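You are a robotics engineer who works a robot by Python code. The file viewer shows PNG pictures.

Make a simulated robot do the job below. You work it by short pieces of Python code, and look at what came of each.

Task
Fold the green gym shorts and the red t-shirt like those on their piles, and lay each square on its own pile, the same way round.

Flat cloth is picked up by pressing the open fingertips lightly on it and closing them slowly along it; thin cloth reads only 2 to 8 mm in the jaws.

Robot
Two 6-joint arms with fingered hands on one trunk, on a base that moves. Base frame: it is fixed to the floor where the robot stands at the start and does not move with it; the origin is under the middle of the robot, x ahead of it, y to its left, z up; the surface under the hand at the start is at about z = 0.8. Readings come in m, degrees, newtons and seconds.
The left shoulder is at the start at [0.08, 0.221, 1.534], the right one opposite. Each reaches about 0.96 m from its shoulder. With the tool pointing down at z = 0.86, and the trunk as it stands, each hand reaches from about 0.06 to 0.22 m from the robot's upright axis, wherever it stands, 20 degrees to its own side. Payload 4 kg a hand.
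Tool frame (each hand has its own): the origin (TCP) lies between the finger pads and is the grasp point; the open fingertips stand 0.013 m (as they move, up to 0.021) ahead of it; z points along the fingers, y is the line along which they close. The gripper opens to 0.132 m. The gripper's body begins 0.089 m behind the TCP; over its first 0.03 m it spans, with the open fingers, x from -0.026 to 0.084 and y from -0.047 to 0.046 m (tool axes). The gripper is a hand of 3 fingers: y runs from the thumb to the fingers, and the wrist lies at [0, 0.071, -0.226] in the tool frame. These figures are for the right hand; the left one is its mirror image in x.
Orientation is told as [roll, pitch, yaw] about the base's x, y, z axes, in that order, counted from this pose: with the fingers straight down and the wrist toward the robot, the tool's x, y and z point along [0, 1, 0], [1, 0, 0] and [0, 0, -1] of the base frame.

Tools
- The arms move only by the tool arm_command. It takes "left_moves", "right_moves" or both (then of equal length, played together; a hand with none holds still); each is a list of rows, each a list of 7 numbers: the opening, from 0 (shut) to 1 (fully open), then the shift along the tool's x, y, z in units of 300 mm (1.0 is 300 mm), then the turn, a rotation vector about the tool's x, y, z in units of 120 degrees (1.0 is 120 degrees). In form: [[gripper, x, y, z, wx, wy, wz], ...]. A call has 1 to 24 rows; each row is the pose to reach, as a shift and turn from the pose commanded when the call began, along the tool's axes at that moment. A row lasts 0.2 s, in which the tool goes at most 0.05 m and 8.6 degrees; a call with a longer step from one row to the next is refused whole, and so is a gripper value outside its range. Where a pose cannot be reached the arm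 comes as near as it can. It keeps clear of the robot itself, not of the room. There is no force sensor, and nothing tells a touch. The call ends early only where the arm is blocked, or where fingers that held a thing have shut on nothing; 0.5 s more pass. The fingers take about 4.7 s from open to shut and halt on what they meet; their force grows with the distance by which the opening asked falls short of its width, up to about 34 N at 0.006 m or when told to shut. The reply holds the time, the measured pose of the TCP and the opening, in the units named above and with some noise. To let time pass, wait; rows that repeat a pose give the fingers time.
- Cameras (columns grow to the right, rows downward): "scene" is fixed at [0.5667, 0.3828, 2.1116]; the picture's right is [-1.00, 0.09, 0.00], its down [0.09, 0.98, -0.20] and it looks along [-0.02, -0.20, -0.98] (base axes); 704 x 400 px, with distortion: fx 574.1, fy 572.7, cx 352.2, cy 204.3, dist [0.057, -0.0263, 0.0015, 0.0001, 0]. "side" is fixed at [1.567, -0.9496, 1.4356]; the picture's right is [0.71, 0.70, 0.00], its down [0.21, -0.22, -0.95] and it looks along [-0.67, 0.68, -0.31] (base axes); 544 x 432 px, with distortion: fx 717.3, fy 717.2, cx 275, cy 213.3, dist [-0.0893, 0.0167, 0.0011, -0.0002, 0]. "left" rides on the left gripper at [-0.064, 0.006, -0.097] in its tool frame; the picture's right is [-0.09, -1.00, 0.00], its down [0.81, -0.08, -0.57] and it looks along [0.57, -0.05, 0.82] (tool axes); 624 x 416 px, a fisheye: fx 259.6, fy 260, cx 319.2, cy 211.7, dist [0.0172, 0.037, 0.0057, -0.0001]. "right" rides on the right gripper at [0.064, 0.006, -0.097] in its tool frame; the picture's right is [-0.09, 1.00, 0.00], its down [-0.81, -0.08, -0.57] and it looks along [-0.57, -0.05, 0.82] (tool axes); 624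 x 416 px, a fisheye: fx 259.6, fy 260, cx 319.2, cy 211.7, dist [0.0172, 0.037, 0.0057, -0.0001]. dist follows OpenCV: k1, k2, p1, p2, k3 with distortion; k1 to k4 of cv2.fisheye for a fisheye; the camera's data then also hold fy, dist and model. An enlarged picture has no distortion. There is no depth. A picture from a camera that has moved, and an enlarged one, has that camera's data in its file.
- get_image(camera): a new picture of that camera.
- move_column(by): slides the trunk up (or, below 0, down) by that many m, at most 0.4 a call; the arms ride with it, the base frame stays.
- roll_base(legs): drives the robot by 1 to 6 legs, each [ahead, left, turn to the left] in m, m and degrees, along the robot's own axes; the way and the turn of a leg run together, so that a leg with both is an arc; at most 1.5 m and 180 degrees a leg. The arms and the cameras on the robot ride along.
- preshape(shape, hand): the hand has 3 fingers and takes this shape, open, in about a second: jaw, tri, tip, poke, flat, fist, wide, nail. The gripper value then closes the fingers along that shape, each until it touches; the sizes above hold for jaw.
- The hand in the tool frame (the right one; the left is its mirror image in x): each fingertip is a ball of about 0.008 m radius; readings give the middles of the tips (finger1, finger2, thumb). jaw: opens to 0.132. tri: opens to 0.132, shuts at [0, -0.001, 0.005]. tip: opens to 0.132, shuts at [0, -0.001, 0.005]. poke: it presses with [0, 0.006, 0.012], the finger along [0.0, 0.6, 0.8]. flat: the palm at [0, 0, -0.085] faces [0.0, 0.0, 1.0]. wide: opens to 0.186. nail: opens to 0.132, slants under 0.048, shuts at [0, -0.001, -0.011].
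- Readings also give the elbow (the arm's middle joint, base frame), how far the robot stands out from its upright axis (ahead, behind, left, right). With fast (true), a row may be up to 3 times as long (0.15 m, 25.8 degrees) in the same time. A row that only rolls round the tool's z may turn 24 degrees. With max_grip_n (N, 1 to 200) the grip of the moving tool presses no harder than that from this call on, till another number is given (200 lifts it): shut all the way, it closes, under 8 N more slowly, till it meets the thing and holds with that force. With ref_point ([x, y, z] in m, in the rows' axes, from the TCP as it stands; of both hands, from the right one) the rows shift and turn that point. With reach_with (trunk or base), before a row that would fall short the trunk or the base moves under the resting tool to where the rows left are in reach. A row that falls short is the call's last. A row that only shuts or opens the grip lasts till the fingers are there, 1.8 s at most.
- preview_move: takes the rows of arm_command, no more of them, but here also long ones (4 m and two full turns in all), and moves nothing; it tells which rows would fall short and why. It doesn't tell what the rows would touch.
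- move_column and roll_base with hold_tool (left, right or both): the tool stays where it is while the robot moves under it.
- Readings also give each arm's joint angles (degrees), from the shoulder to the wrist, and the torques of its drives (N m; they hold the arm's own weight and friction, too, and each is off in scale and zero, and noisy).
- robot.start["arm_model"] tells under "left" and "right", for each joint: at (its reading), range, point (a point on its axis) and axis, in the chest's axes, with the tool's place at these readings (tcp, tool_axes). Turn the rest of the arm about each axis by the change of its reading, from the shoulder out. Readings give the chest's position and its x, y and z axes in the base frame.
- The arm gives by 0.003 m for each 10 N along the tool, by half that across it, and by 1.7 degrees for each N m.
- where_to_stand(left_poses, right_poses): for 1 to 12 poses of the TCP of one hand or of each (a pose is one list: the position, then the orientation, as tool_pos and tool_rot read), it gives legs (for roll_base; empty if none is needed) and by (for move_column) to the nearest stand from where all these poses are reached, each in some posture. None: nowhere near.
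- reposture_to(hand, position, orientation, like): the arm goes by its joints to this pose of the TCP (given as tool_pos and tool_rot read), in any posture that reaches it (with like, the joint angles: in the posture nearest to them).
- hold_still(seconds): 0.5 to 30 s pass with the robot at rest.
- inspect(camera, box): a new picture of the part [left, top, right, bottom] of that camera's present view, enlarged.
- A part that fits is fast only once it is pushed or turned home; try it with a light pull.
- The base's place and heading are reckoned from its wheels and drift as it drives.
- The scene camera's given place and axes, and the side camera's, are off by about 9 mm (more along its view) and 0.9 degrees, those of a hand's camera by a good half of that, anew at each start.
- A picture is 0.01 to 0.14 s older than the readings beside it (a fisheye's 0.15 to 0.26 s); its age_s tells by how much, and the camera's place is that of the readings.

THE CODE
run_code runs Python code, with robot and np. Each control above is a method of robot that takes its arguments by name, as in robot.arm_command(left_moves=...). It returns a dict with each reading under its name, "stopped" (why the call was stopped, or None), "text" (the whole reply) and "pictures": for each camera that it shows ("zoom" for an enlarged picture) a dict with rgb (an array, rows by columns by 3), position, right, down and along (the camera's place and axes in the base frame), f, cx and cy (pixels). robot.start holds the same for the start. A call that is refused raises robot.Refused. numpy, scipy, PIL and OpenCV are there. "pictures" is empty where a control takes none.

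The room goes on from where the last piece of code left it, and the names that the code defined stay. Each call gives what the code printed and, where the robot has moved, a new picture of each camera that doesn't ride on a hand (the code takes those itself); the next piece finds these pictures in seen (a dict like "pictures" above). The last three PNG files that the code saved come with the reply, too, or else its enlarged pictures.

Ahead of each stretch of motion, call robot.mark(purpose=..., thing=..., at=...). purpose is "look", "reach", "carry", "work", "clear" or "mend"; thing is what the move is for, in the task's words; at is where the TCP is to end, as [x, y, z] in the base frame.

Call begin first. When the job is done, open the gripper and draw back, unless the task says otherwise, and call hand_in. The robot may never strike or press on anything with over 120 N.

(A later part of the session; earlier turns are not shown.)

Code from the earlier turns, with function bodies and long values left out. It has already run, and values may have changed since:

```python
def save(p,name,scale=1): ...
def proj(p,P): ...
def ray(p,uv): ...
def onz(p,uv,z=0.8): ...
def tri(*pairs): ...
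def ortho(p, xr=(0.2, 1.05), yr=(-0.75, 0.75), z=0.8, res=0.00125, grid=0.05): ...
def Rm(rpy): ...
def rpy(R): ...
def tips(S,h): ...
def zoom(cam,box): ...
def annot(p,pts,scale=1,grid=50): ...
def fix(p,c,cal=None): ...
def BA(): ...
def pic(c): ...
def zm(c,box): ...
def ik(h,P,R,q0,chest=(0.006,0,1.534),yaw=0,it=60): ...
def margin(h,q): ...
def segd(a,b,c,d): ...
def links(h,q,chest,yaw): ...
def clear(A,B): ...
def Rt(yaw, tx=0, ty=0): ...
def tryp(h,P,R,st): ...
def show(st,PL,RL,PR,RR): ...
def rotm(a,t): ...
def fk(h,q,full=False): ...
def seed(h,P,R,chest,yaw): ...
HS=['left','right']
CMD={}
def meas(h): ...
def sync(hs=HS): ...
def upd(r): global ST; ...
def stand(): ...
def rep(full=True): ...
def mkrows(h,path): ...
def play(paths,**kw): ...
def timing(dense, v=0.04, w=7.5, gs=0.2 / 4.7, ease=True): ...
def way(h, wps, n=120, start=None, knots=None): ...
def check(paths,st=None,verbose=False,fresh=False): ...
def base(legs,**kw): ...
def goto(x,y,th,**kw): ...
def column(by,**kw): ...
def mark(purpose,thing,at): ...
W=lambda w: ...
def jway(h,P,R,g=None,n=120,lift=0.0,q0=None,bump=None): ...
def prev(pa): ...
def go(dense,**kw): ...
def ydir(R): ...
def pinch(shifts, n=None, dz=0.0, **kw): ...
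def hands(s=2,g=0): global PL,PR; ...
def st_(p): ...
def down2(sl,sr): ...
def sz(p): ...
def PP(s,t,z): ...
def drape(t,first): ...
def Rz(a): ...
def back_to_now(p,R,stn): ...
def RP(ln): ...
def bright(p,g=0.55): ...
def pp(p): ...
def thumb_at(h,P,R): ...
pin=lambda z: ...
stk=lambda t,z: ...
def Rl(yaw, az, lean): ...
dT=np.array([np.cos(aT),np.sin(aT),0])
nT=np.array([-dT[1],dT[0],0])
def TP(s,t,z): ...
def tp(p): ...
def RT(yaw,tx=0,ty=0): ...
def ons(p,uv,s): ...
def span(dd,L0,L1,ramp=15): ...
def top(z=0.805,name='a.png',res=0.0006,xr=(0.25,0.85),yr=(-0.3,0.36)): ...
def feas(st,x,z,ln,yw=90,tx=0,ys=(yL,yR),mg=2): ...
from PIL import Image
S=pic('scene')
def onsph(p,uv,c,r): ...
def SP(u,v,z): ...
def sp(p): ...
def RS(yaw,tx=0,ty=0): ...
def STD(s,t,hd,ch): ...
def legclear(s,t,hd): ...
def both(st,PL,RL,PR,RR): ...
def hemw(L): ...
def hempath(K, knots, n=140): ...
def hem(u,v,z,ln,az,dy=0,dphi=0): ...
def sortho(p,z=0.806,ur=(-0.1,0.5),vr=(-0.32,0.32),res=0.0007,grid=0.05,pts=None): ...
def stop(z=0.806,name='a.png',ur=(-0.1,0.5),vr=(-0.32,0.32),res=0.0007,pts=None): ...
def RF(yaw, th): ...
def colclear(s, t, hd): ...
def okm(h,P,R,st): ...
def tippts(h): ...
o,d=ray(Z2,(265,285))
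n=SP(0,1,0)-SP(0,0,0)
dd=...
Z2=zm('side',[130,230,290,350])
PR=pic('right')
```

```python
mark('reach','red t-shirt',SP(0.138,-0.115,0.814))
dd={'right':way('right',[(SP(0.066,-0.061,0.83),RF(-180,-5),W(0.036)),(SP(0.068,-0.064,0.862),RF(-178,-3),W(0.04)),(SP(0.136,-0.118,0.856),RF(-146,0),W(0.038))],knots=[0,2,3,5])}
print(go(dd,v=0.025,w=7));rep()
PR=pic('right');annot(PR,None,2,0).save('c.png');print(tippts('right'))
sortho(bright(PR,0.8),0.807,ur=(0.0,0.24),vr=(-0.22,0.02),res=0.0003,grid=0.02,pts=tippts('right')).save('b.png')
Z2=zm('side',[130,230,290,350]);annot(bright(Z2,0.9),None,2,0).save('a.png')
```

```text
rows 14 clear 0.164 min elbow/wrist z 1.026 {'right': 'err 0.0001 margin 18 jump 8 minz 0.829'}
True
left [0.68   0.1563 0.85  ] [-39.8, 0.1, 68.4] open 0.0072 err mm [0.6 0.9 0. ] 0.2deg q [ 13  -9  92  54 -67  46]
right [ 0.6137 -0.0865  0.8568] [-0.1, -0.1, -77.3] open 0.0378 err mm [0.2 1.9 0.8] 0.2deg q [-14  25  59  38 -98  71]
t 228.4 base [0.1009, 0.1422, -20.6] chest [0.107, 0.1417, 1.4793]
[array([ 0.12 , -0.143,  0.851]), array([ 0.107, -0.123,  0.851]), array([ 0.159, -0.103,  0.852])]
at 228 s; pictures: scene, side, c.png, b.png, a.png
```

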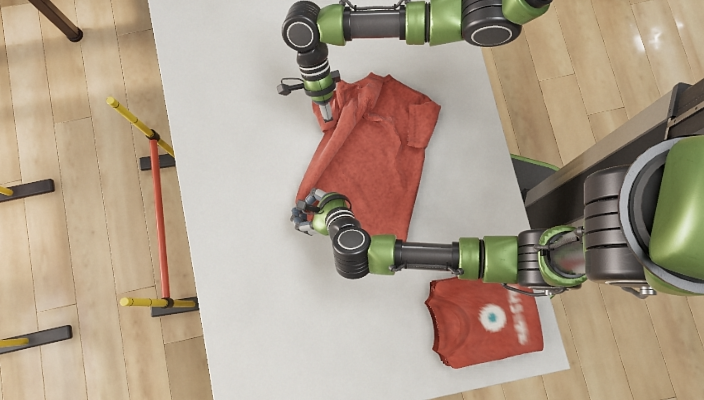

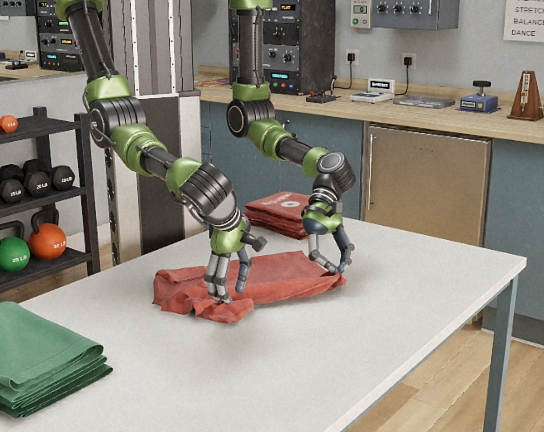

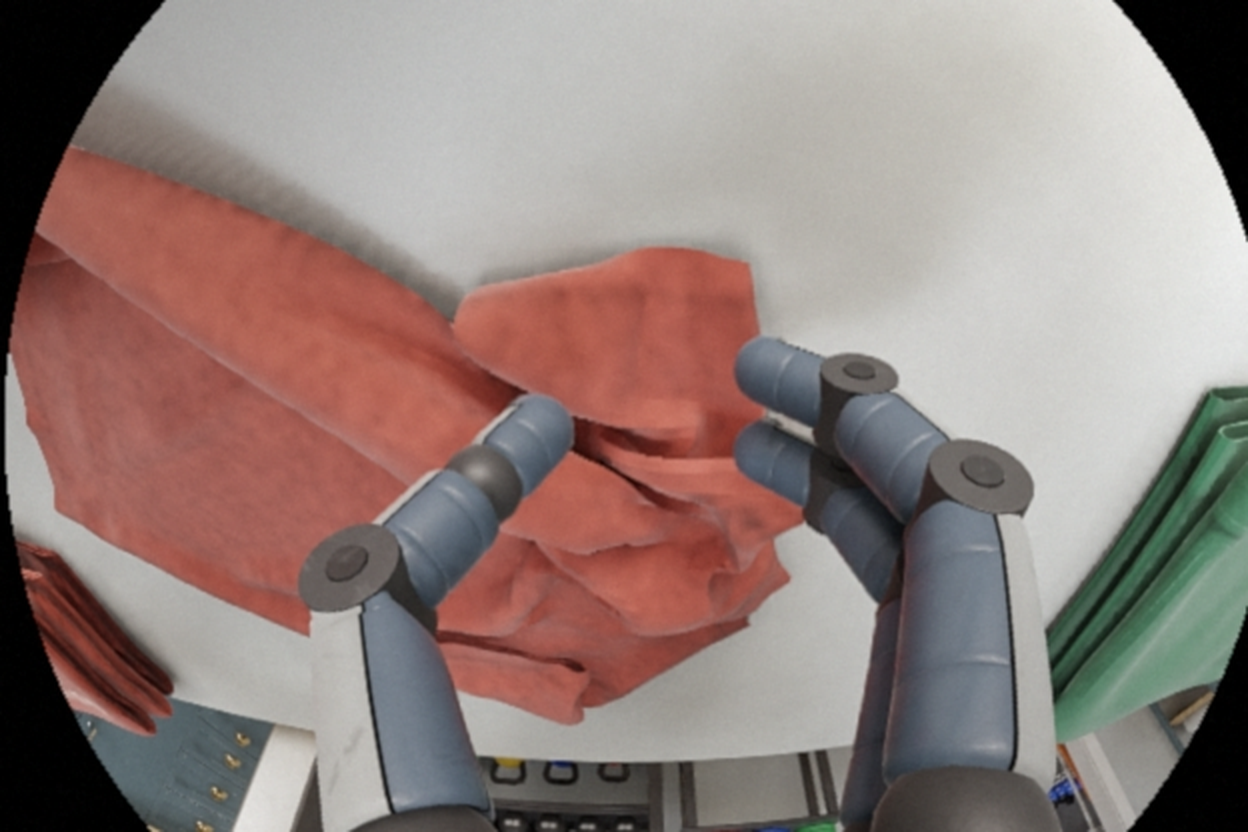

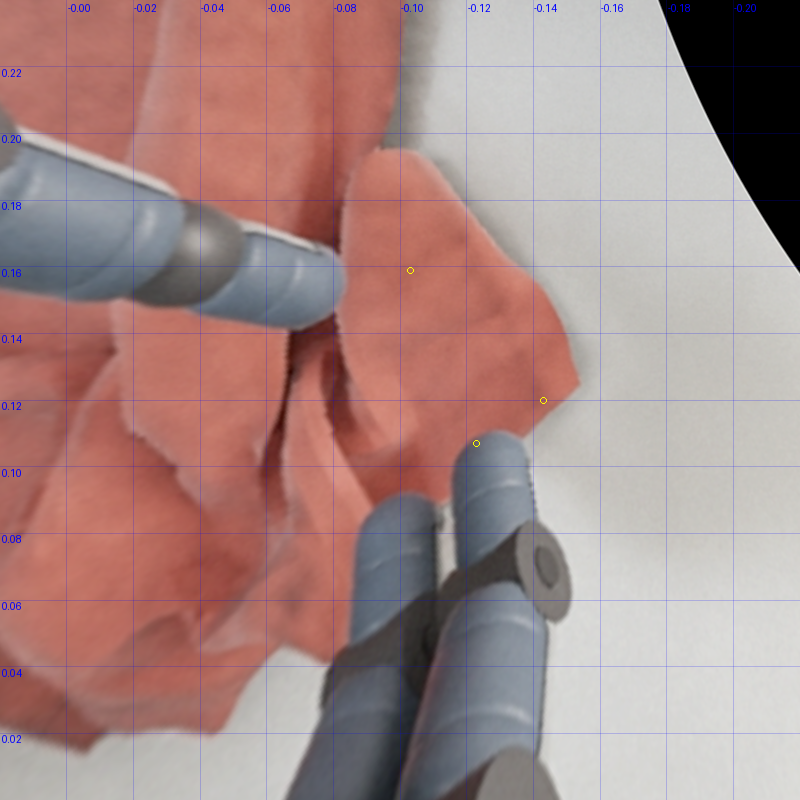

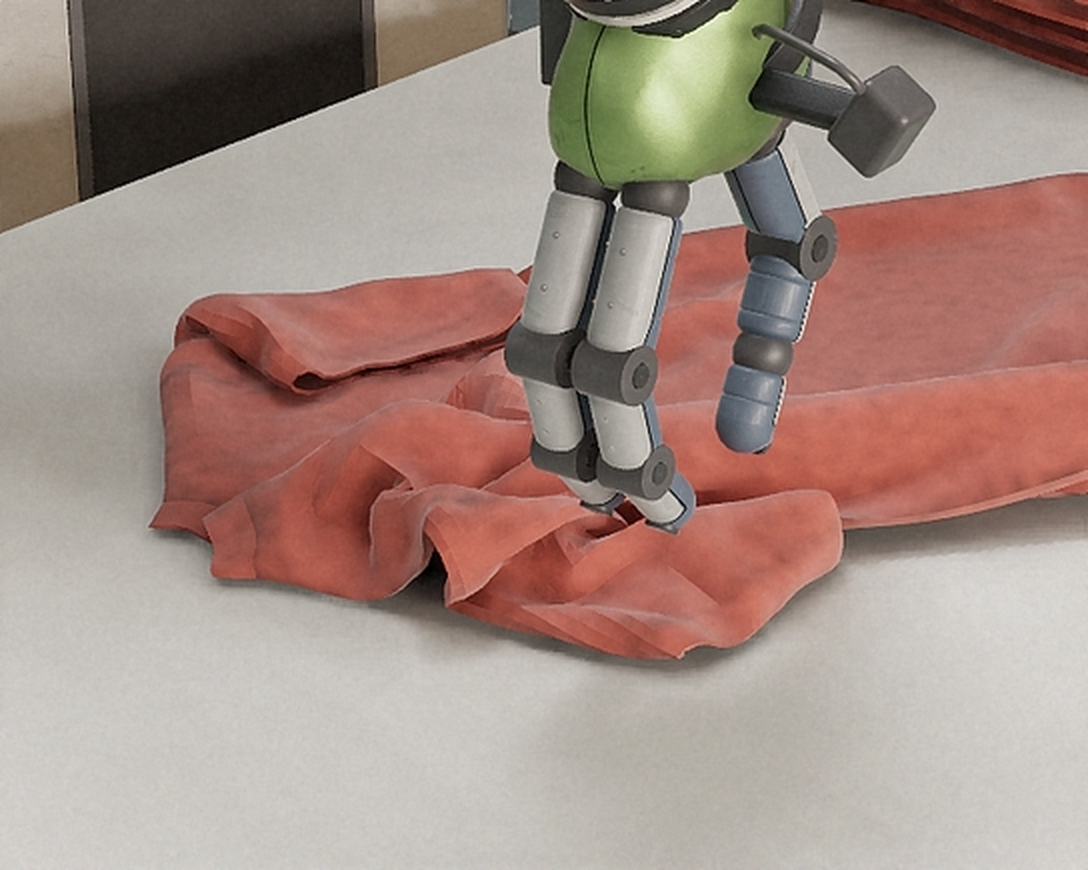

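```python
dd={'right':way('right',[(SP(0.140,-0.124,0.835),RF(-148,0),W(0.035)),(SP(0.140,-0.124,0.8137),)])}
print(go(dd,v=0.013))
print(pinch({'right':np.zeros(3)},dz=-0.002));rep()
PR=pic('right');annot(PR,None,2,0).save('c.png')
for v,th in ((-0.2,-10),(-0.24,-25),(-0.27,-25),(-0.27,-35)): print(v,th,okm('right',SP(0.115,v,0.828),RF(-150,th),stand())[0])
```

```text
rows 5 clear 0.161 min elbow/wrist z 1.026 {'right': 'err 0.0001 margin 19 jump 4 minz 0.814'}
True
True
left [0.68   0.1562 0.8501] [-39.8, 0.1, 68.4] open 0.0072 err mm [0.6 0.8 0.1] 0.2deg q [ 13  -9  92  54 -67  46]
right [ 0.6214 -0.0856  0.8133] [-0.3, -0.1, -79.2] open 0.0096 err mm [0.9 1.2 1.6] 0.4deg q [-14  30  44  38 -88  67]
t 233.1 base [0.1009, 0.1422, -20.6] chest [0.1067, 0.1416, 1.4793]
-0.2 -10 19.541800728239096
-0.24 -25 26.22971867739433
-0.27 -25 -2.8746436285466626
-0.27 -35 23.896950378126945
at 233 s; pictures: scene, side, c.png
```

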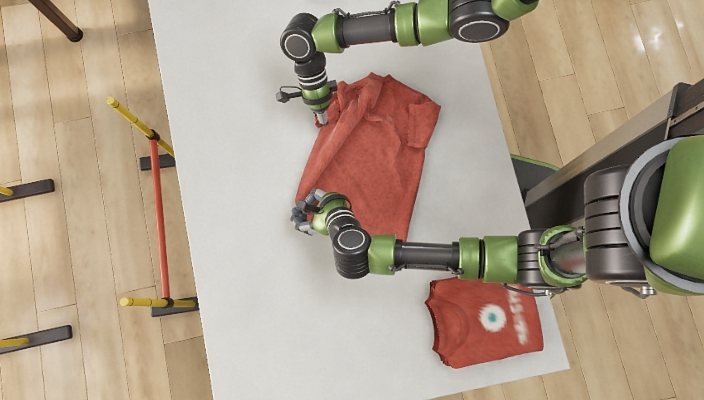

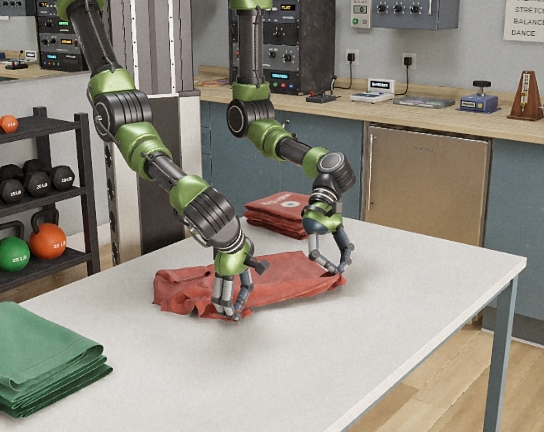

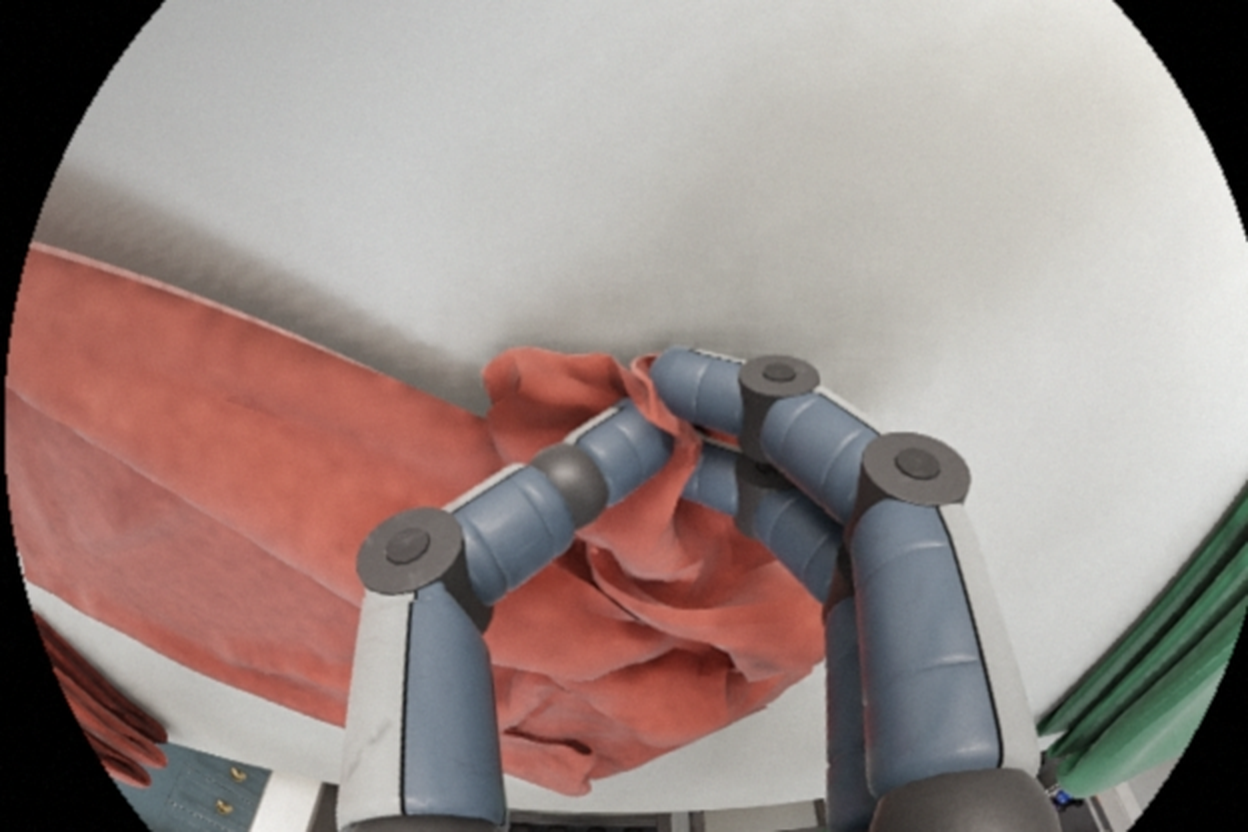

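```python
mark('work','red t-shirt',SP(0.138,-0.25,0.83))
dd={'right':way('right',[(SP(0.138,-0.16,0.835),RF(-149,-10)),(SP(0.138,-0.25,0.83),RF(-150,-30))],knots=[0,1,3]),
    'left':way('left',[(SP(0.387,-0.105,0.847),RF(0,-36)),(SP(0.385,-0.15,0.83),RF(0,-26))],knots=[0,1,3])}
print([round(np.linalg.norm(a[0]-b[0]),3) for a,b in list(zip(dd['left'],dd['right']))[::17]])
print(go(dd,v=0.018,w=6));rep()
Z2=zm('side',[130,230,310,365]);annot(bright(Z2,0.9),None,2,0).save('c.png');Z=stop(ur=(-0.05,0.47),vr=(-0.3,0.22),res=0.0006)
PR=pic('right');annot(PR,None,2,0).save('b.png')
```

```text
[np.float64(0.252), np.float64(0.253), np.float64(0.255), np.float64(0.257), np.float64(0.259), np.float64(0.262), np.float64(0.264), np.float64(0.266)]
rows 9 clear 0.154 min elbow/wrist z 1.024 {'right': 'err 0.0001 margin 28 jump 5 minz 0.818', 'left': 'err 0.0001 margin 43 jump 3 minz 0.830'}
True
left [0.7353 0.1317 0.8296] [-26.2, 0.0, 68.4] open 0.0072 err mm [ 0.8  0.1 -0.4] 0.2deg q [  9   7  76  46 -72  60]
right [ 0.7374 -0.1335  0.8305] [26.6, -14.4, -84.8] open 0.0096 err mm [0.4 1.4 0.5] 0.2deg q [-14  30  44  35 -63  52]
t 235.9 base [0.1009, 0.1422, -20.6] chest [0.1074, 0.1414, 1.4793]
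at 236 s; pictures: scene, side, c.png, a.png, b.png
```

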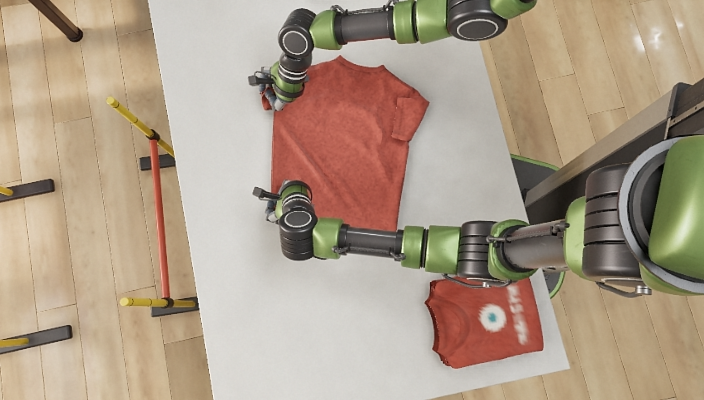

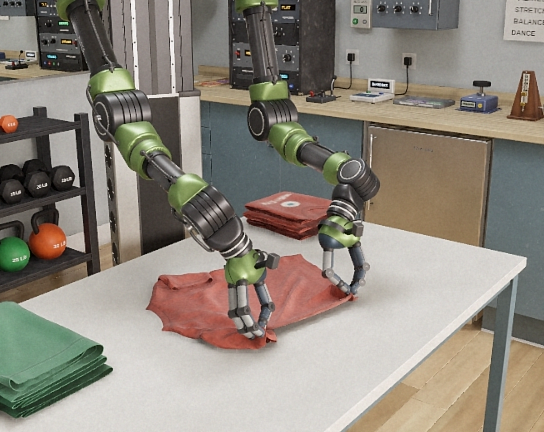

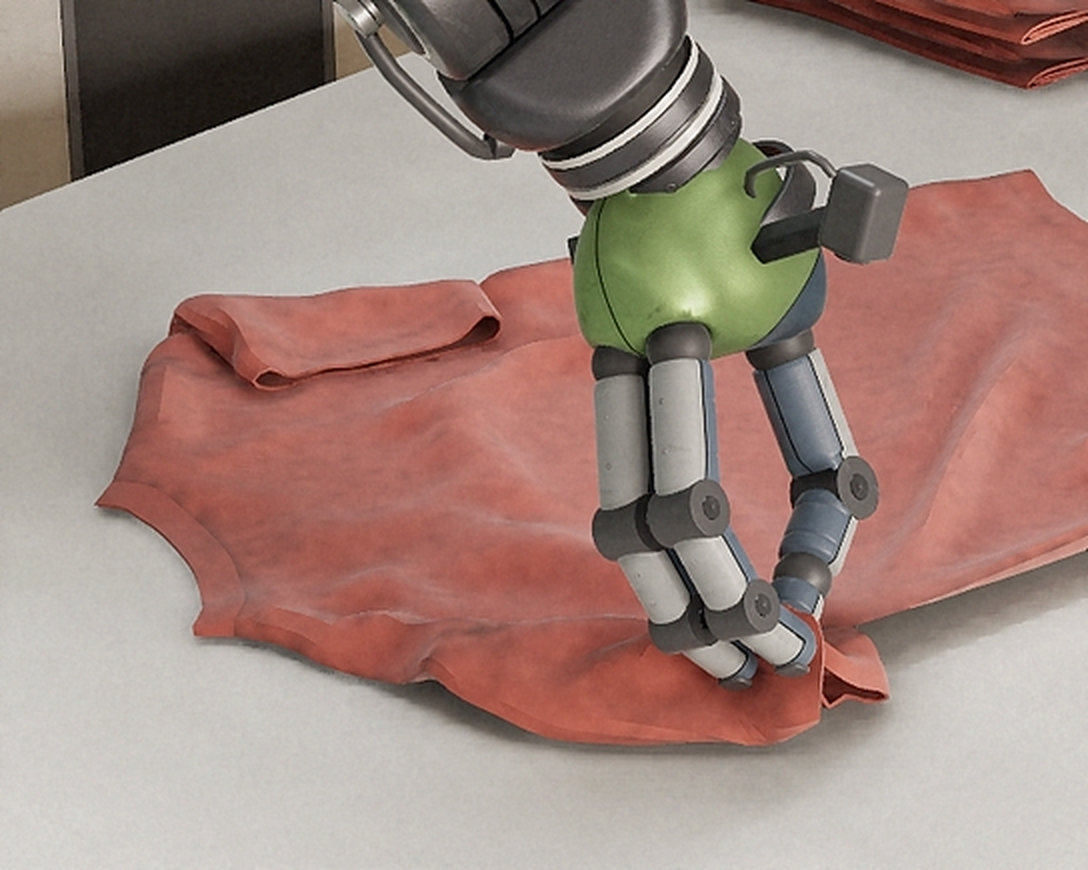

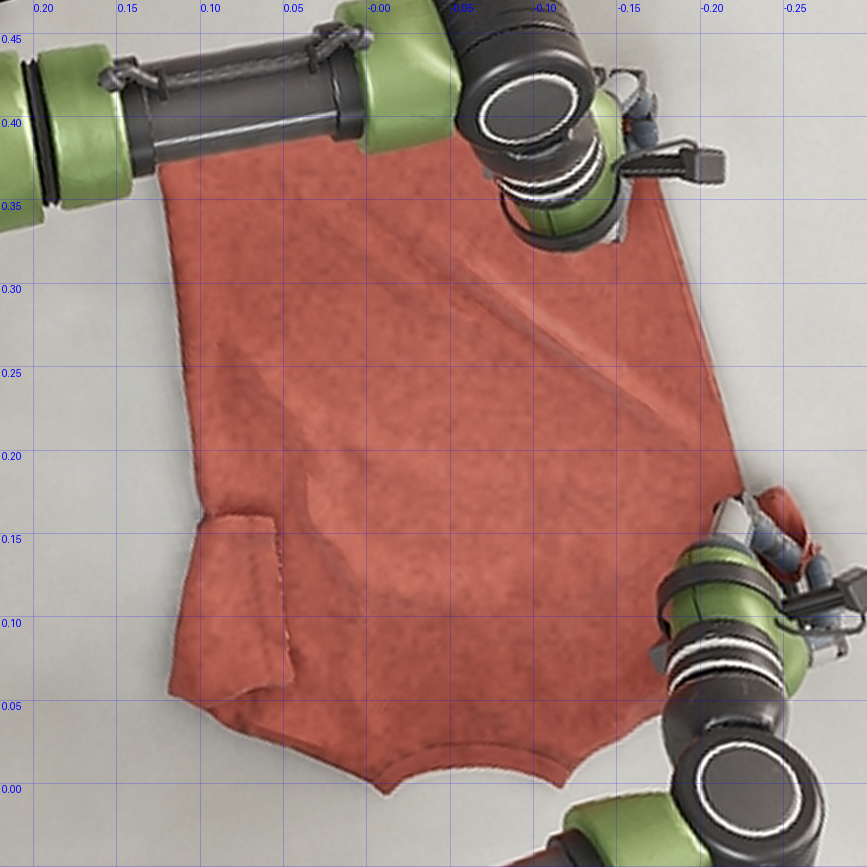

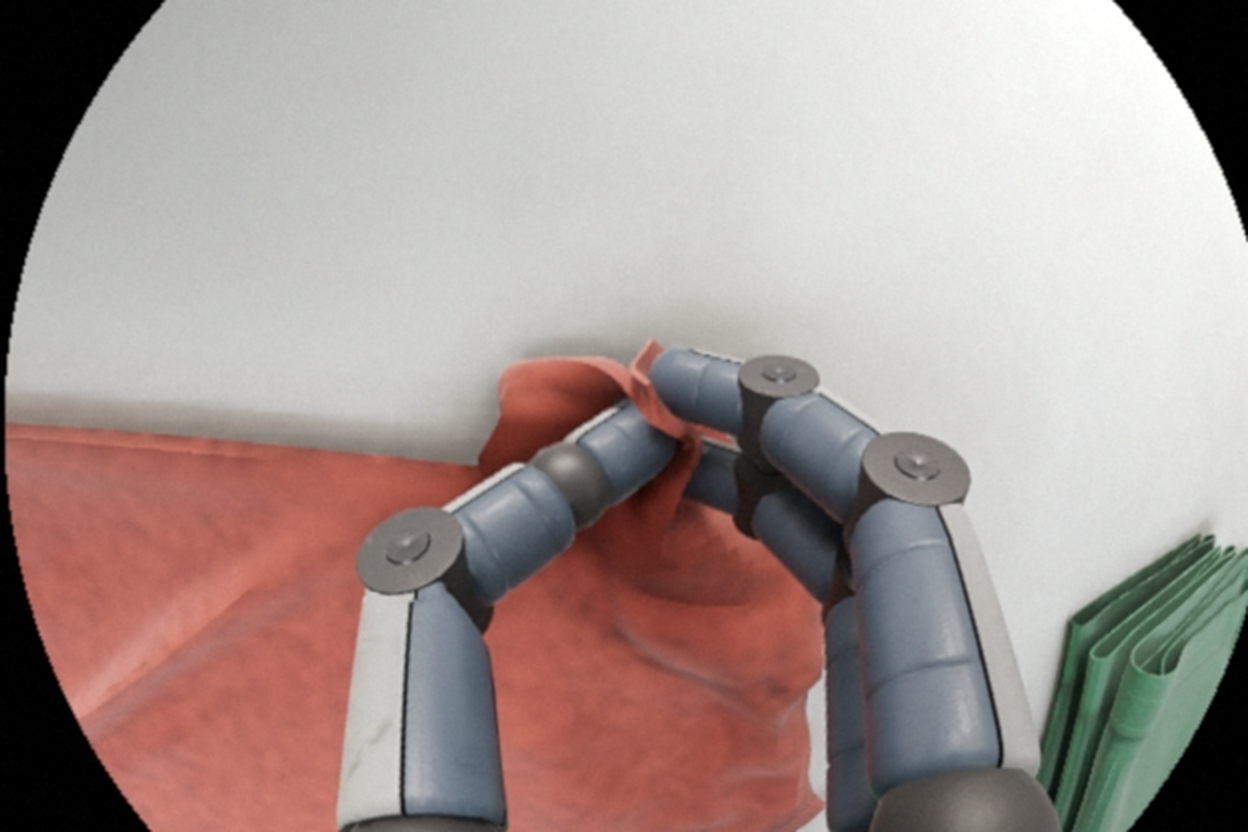

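```python
o=SP(-0.004,-0.066,0);S0,T0=o@dT,o@nT;PHI=67.5;print(S0,T0,sp(CMD['left'][0]),sp(CMD['right'][0]))
Z=stop(ur=(-0.05,0.47),vr=(-0.26,0.22),res=0.0006)
def RFo(yaw,th): return Rl(6.5+62+yaw,6.5+PHI+90,th)
def arc(h,v1,z1,top,yaw,th0,th1,u1=None,n=120):
    u0,v0,z0=sp(CMD[h][0]);u1=u0 if u1 is None else u1;a=np.linspace(0,1,9)[1:]
    wp=[(SP(u0+(u1-u0)*f,v0+(v1-v0)*(1-np.cos(np.pi*f))/2,z0+(z1-z0)*f+(top-(z0+z1)/2)*np.sin(np.pi*f)),RFo(yaw,th0+(th1-th0)*f)) for f in a]
    return way(h,wp,n=n)
dd={'left':arc('left',-0.047,0.832,0.856,0,-26,-66),'right':arc('right',0.012,0.836,0.90,-150,-30,-64)}
print([round(np.linalg.norm(a[0]-b[0]),3) for a,b in list(zip(dd['left'],dd['right']))[::17]])
pa=timing(dd,v=0.02,w=6);check(pa);print(prev(pa))
```

```text
0.4878668125421976 -0.2564334615301067 [ 0.379 -0.121  0.83 ] [ 0.124 -0.197  0.83 ]
[np.float64(0.266), np.float64(0.265), np.float64(0.262), np.float64(0.26), np.float64(0.259), np.float64(0.26), np.float64(0.261), np.float64(0.262)]
rows 16 clear 0.149 min elbow/wrist z 0.930 {'left': 'err 0.0001 margin 44 jump 9 minz 0.832', 'right': 'err 0.0002 margin 45 jump 9 minz 0.836'}
True
at 236 s; pictures: scene, side, a.png
```

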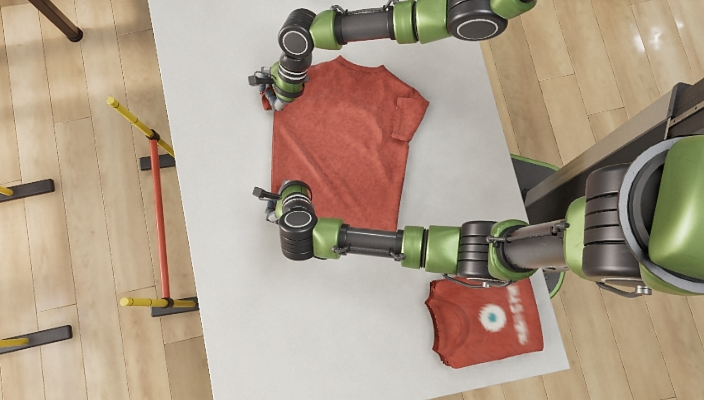

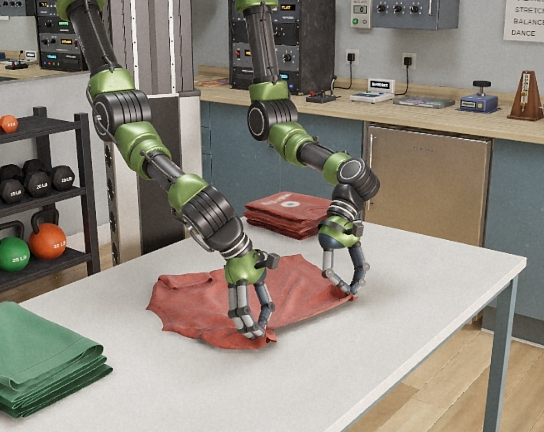

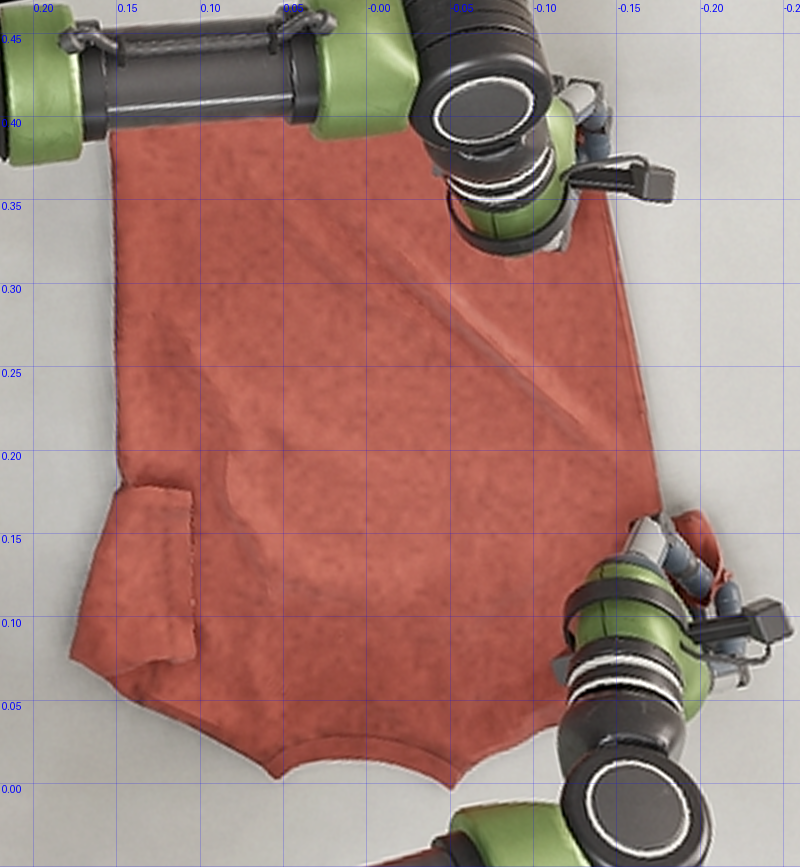

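```python
rep(); print(sp(CMD['left'][0]),sp(CMD['right'][0]))
Zp=zm('scene',[410,250,570,385])
def tortho(p,z,sr,tr,res=0.0004,grid=0.02,pts=None):
    global PHI,S0,T0
    k=(PHI,S0,T0);PHI,S0,T0=0,0,0
    try: return sortho(p,z,sr,tr,res,grid,pts)
    finally: PHI,S0,T0=k
tortho(bright(Zp,0.9),0.855,(0.2,0.52),(0.26,0.54)).save('a.png')
tortho(bright(S,0.9),0.855,(0.2,0.52),(0.26,0.54)).save('b.png')
```

```text
left [0.7353 0.1317 0.8296] [-26.2, 0.0, 68.4] open 0.0072 err mm [ 0.8  0.1 -0.4] 0.2deg q [  9   7  76  46 -72  60]
right [ 0.7374 -0.1335  0.8305] [26.6, -14.4, -84.8] open 0.0096 err mm [0.4 1.4 0.5] 0.2deg q [-14  30  44  35 -63  52]
t 235.9 base [0.1009, 0.1422, -20.6] chest [0.1074, 0.1414, 1.4793]
[ 0.379 -0.121  0.83 ] [ 0.124 -0.197  0.83 ]
at 236 s; pictures: a.png, b.png
```

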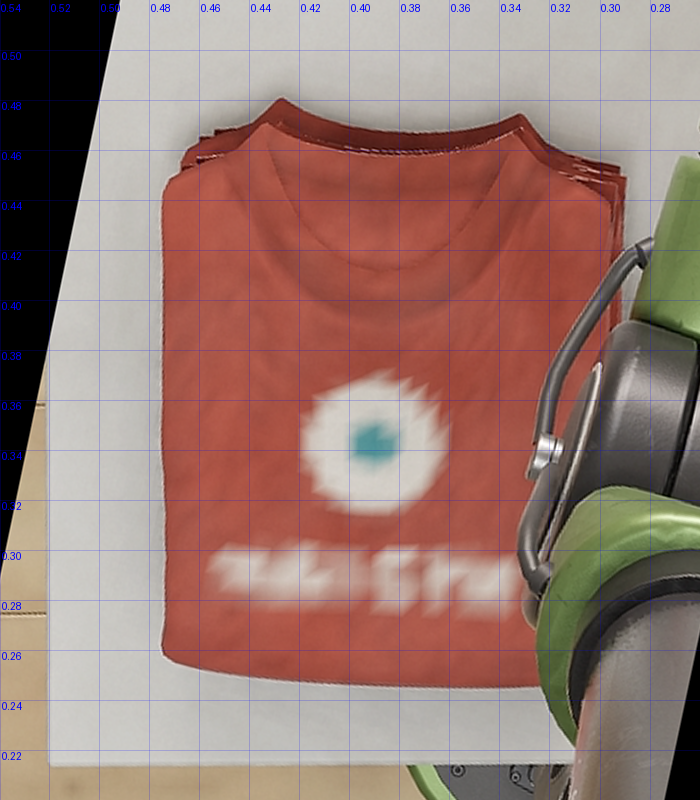

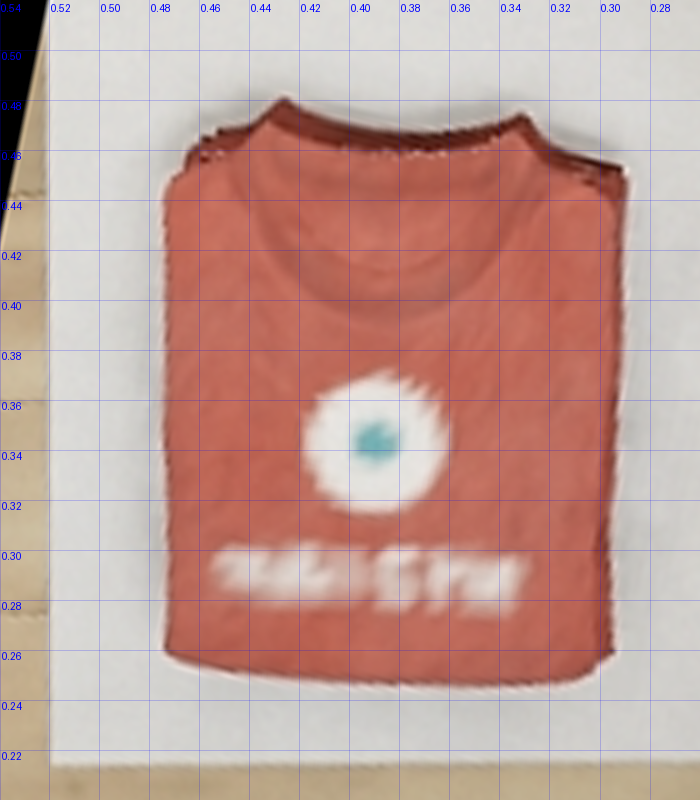

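```python
mark('work','red t-shirt',SP(0.124,0.012,0.836))
print(play(pa));rep()
Z2=zm('side',[130,230,380,345]);annot(bright(Z2,0.9),None,2,0).save('c.png');Z=stop(z=0.812,ur=(-0.05,0.47),vr=(-0.2,0.22),res=0.0006)
PL,PR=pic('left'),pic('right');Image.fromarray(np.vstack([PL['rgb'],PR['rgb']]).astype(np.uint8)).resize((936,1248)).save('b.png')
```

```text
True
left [0.6637 0.1526 0.8321] [-65.9, -5.0, 71.9] open 0.0068 err mm [0.3 0.8 0.1] 0.1deg q [ 10 -15  80  84 -44  -2]
right [ 0.5366 -0.0756  0.8365] [61.9, -21.8, -94.8] open 0.0096 err mm [0.2 1.5 0.5] 0.1deg q [-23 -17  88  52 -29  25]
t 239.9 base [0.1009, 0.1422, -20.6] chest [0.1049, 0.1418, 1.4793]
at 240 s; pictures: scene, side, c.png, a.png, b.png
```

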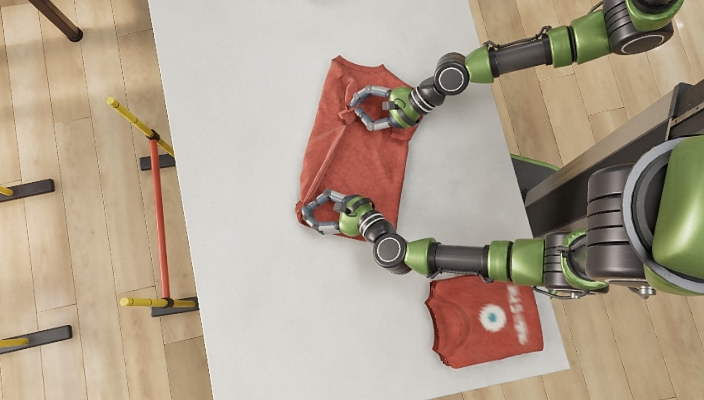

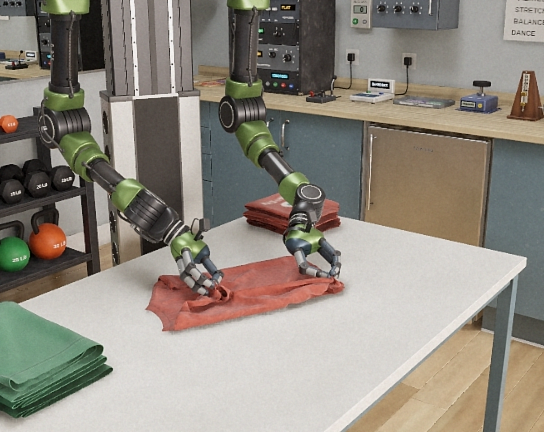

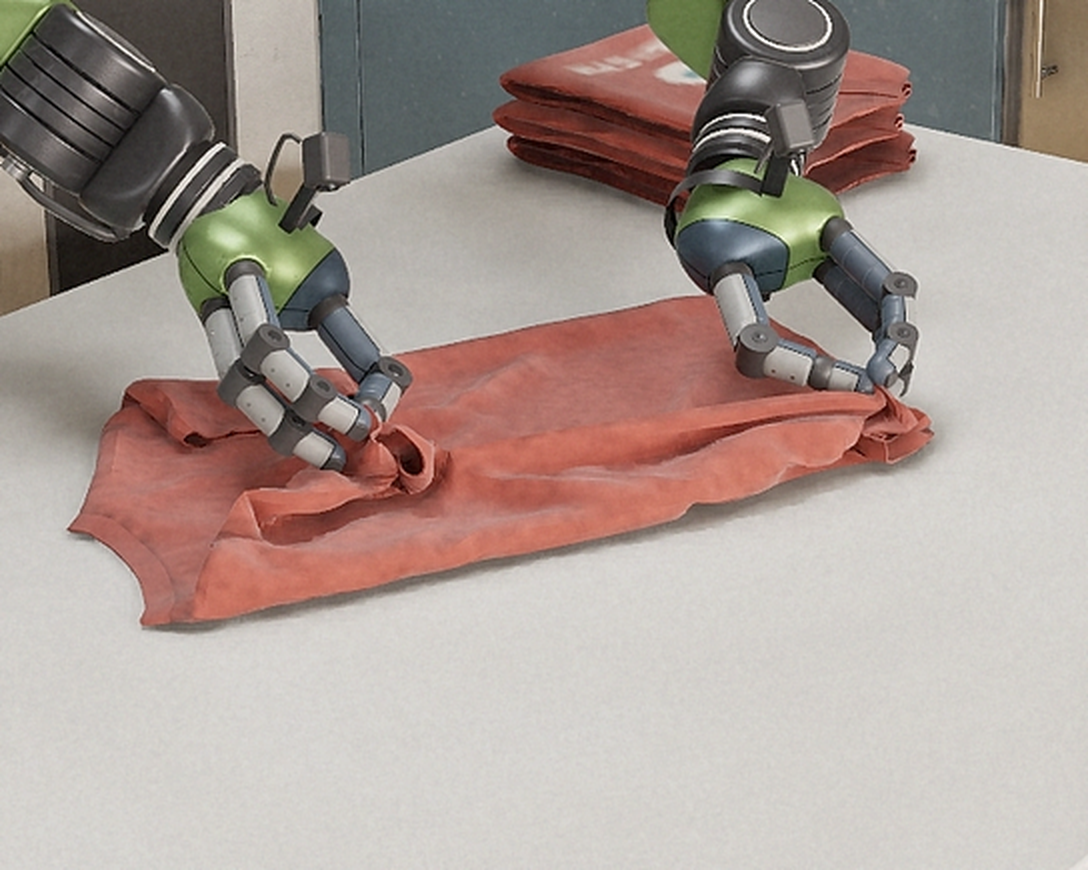

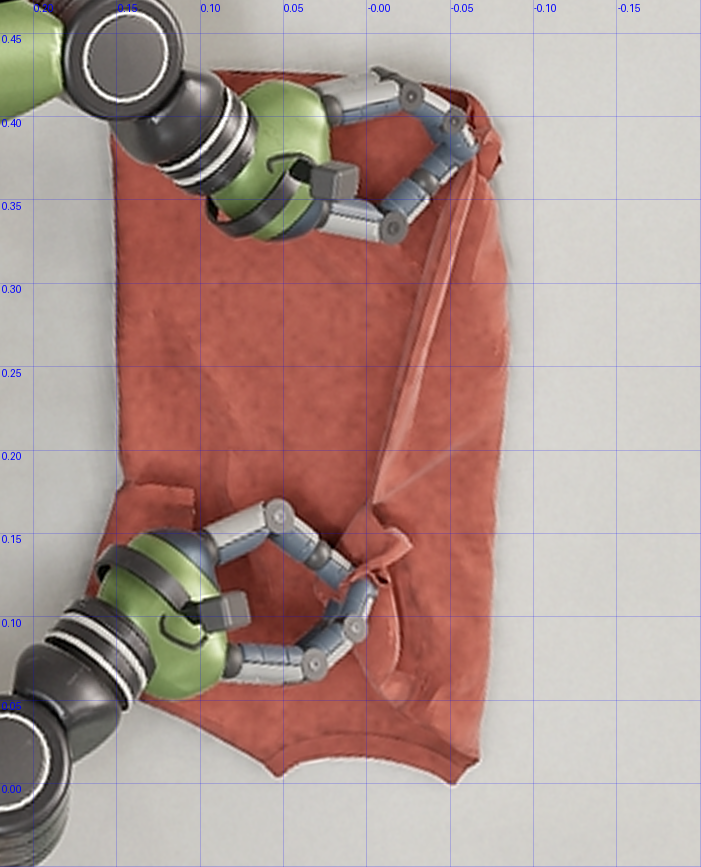

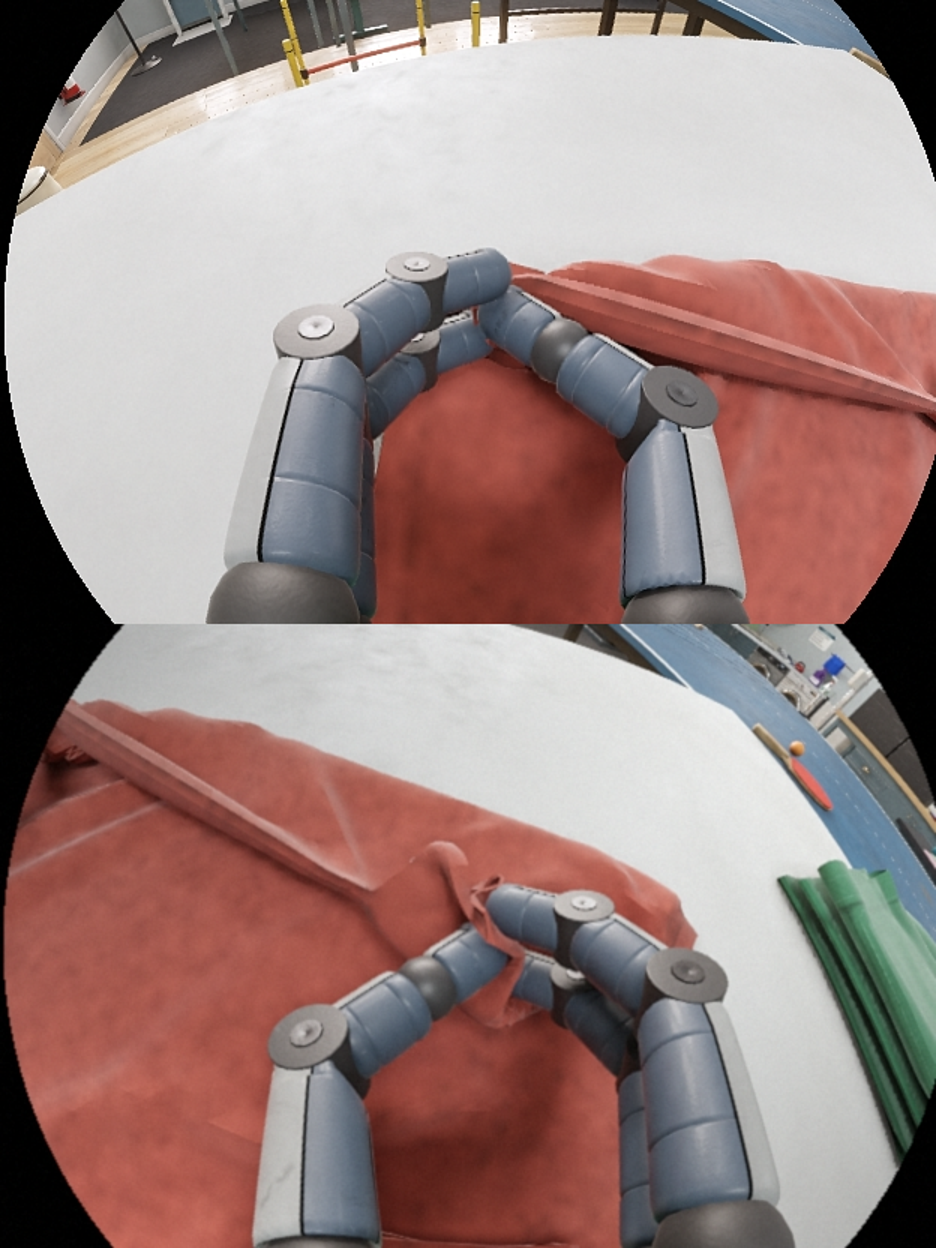

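```python
dd={'right':way('right',[(SP(0.119,-0.035,0.872),RFo(-155,-70)),(SP(0.116,-0.06,0.886),RFo(-158,-79)),(SP(0.116,-0.034,0.882),RFo(-160,-86))]),
    'left':way('left',[(SP(0.378,-0.06,0.842),RFo(2,-67)),(SP(0.376,-0.074,0.846),RFo(3,-68)),(SP(0.375,-0.058,0.836),RFo(4,-70))])}
print([round(np.linalg.norm(a[0]-b[0]),3) for a,b in list(zip(dd['left'],dd['right']))[::17]])
pa=timing(dd,v=0.016,w=5);check(pa);ok=prev(pa)
for h in HS:
    q,e,L=tryp(h,*pa[h][-1][:2],stand());print(h,q.round(),e,L.round(3))
print(ok)
```

```text
[np.float64(0.262), np.float64(0.261), np.float64(0.262), np.float64(0.263), np.float64(0.263), np.float64(0.263), np.float64(0.264), np.float64(0.264)]
rows 10 clear 0.151 min elbow/wrist z 0.915 {'right': 'err 0.0002 margin 48 jump 17 minz 0.841', 'left': 'err 0.0001 margin 52 jump 4 minz 0.833'}
left [  9. -13.   0.  75.  95. -44. -11.] 4.231581771582835e-06 [[0.252 0.322 1.48 ]
 [0.209 0.331 1.105]
 [0.489 0.271 0.915]
 [0.574 0.173 0.874]
 [0.673 0.145 0.836]]
right [-18. -12.   0.  75. 116. -28. -44.] 5.5445663938463055e-05 [[ 0.096 -0.091  1.48 ]
 [ 0.057 -0.09   1.105]
 [ 0.344 -0.102  0.915]
 [ 0.473 -0.067  0.89 ]
 [ 0.578 -0.097  0.882]]
True
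at 240 s; pictures: scene, side
```

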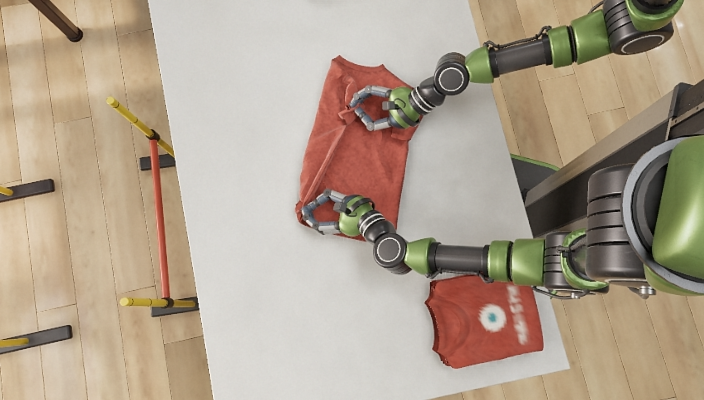

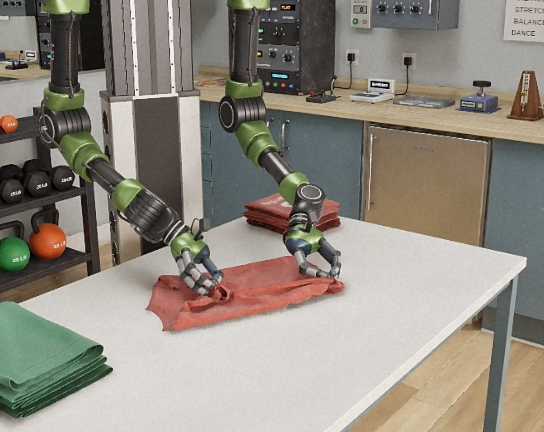

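```python
mark('work','red t-shirt',SP(0.116,-0.034,0.882))
print(play(pa));rep()
Z2=zm('side',[130,230,380,345]);annot(bright(Z2,0.9),None,2,0).save('c.png');Z=stop(z=0.812,ur=(-0.05,0.47),vr=(-0.2,0.22),res=0.0006)
```

```text
True
left [0.6741 0.145  0.8359] [-69.7, -1.4, 73.6] open 0.0068 err mm [ 1.2  0.1 -0.1] 0.3deg q [  9 -13  76  94 -44 -10]
right [ 0.5791 -0.0961  0.8824] [85.8, -14.5, -105.2] open 0.0092 err mm [0.7 1.3 0.4] 0.3deg q [-19 -12  76 117 -27 -44]
t 242.3 base [0.1009, 0.1422, -20.6] chest [0.1053, 0.1418, 1.4793]
at 242 s; pictures: scene, side, c.png, a.png
```

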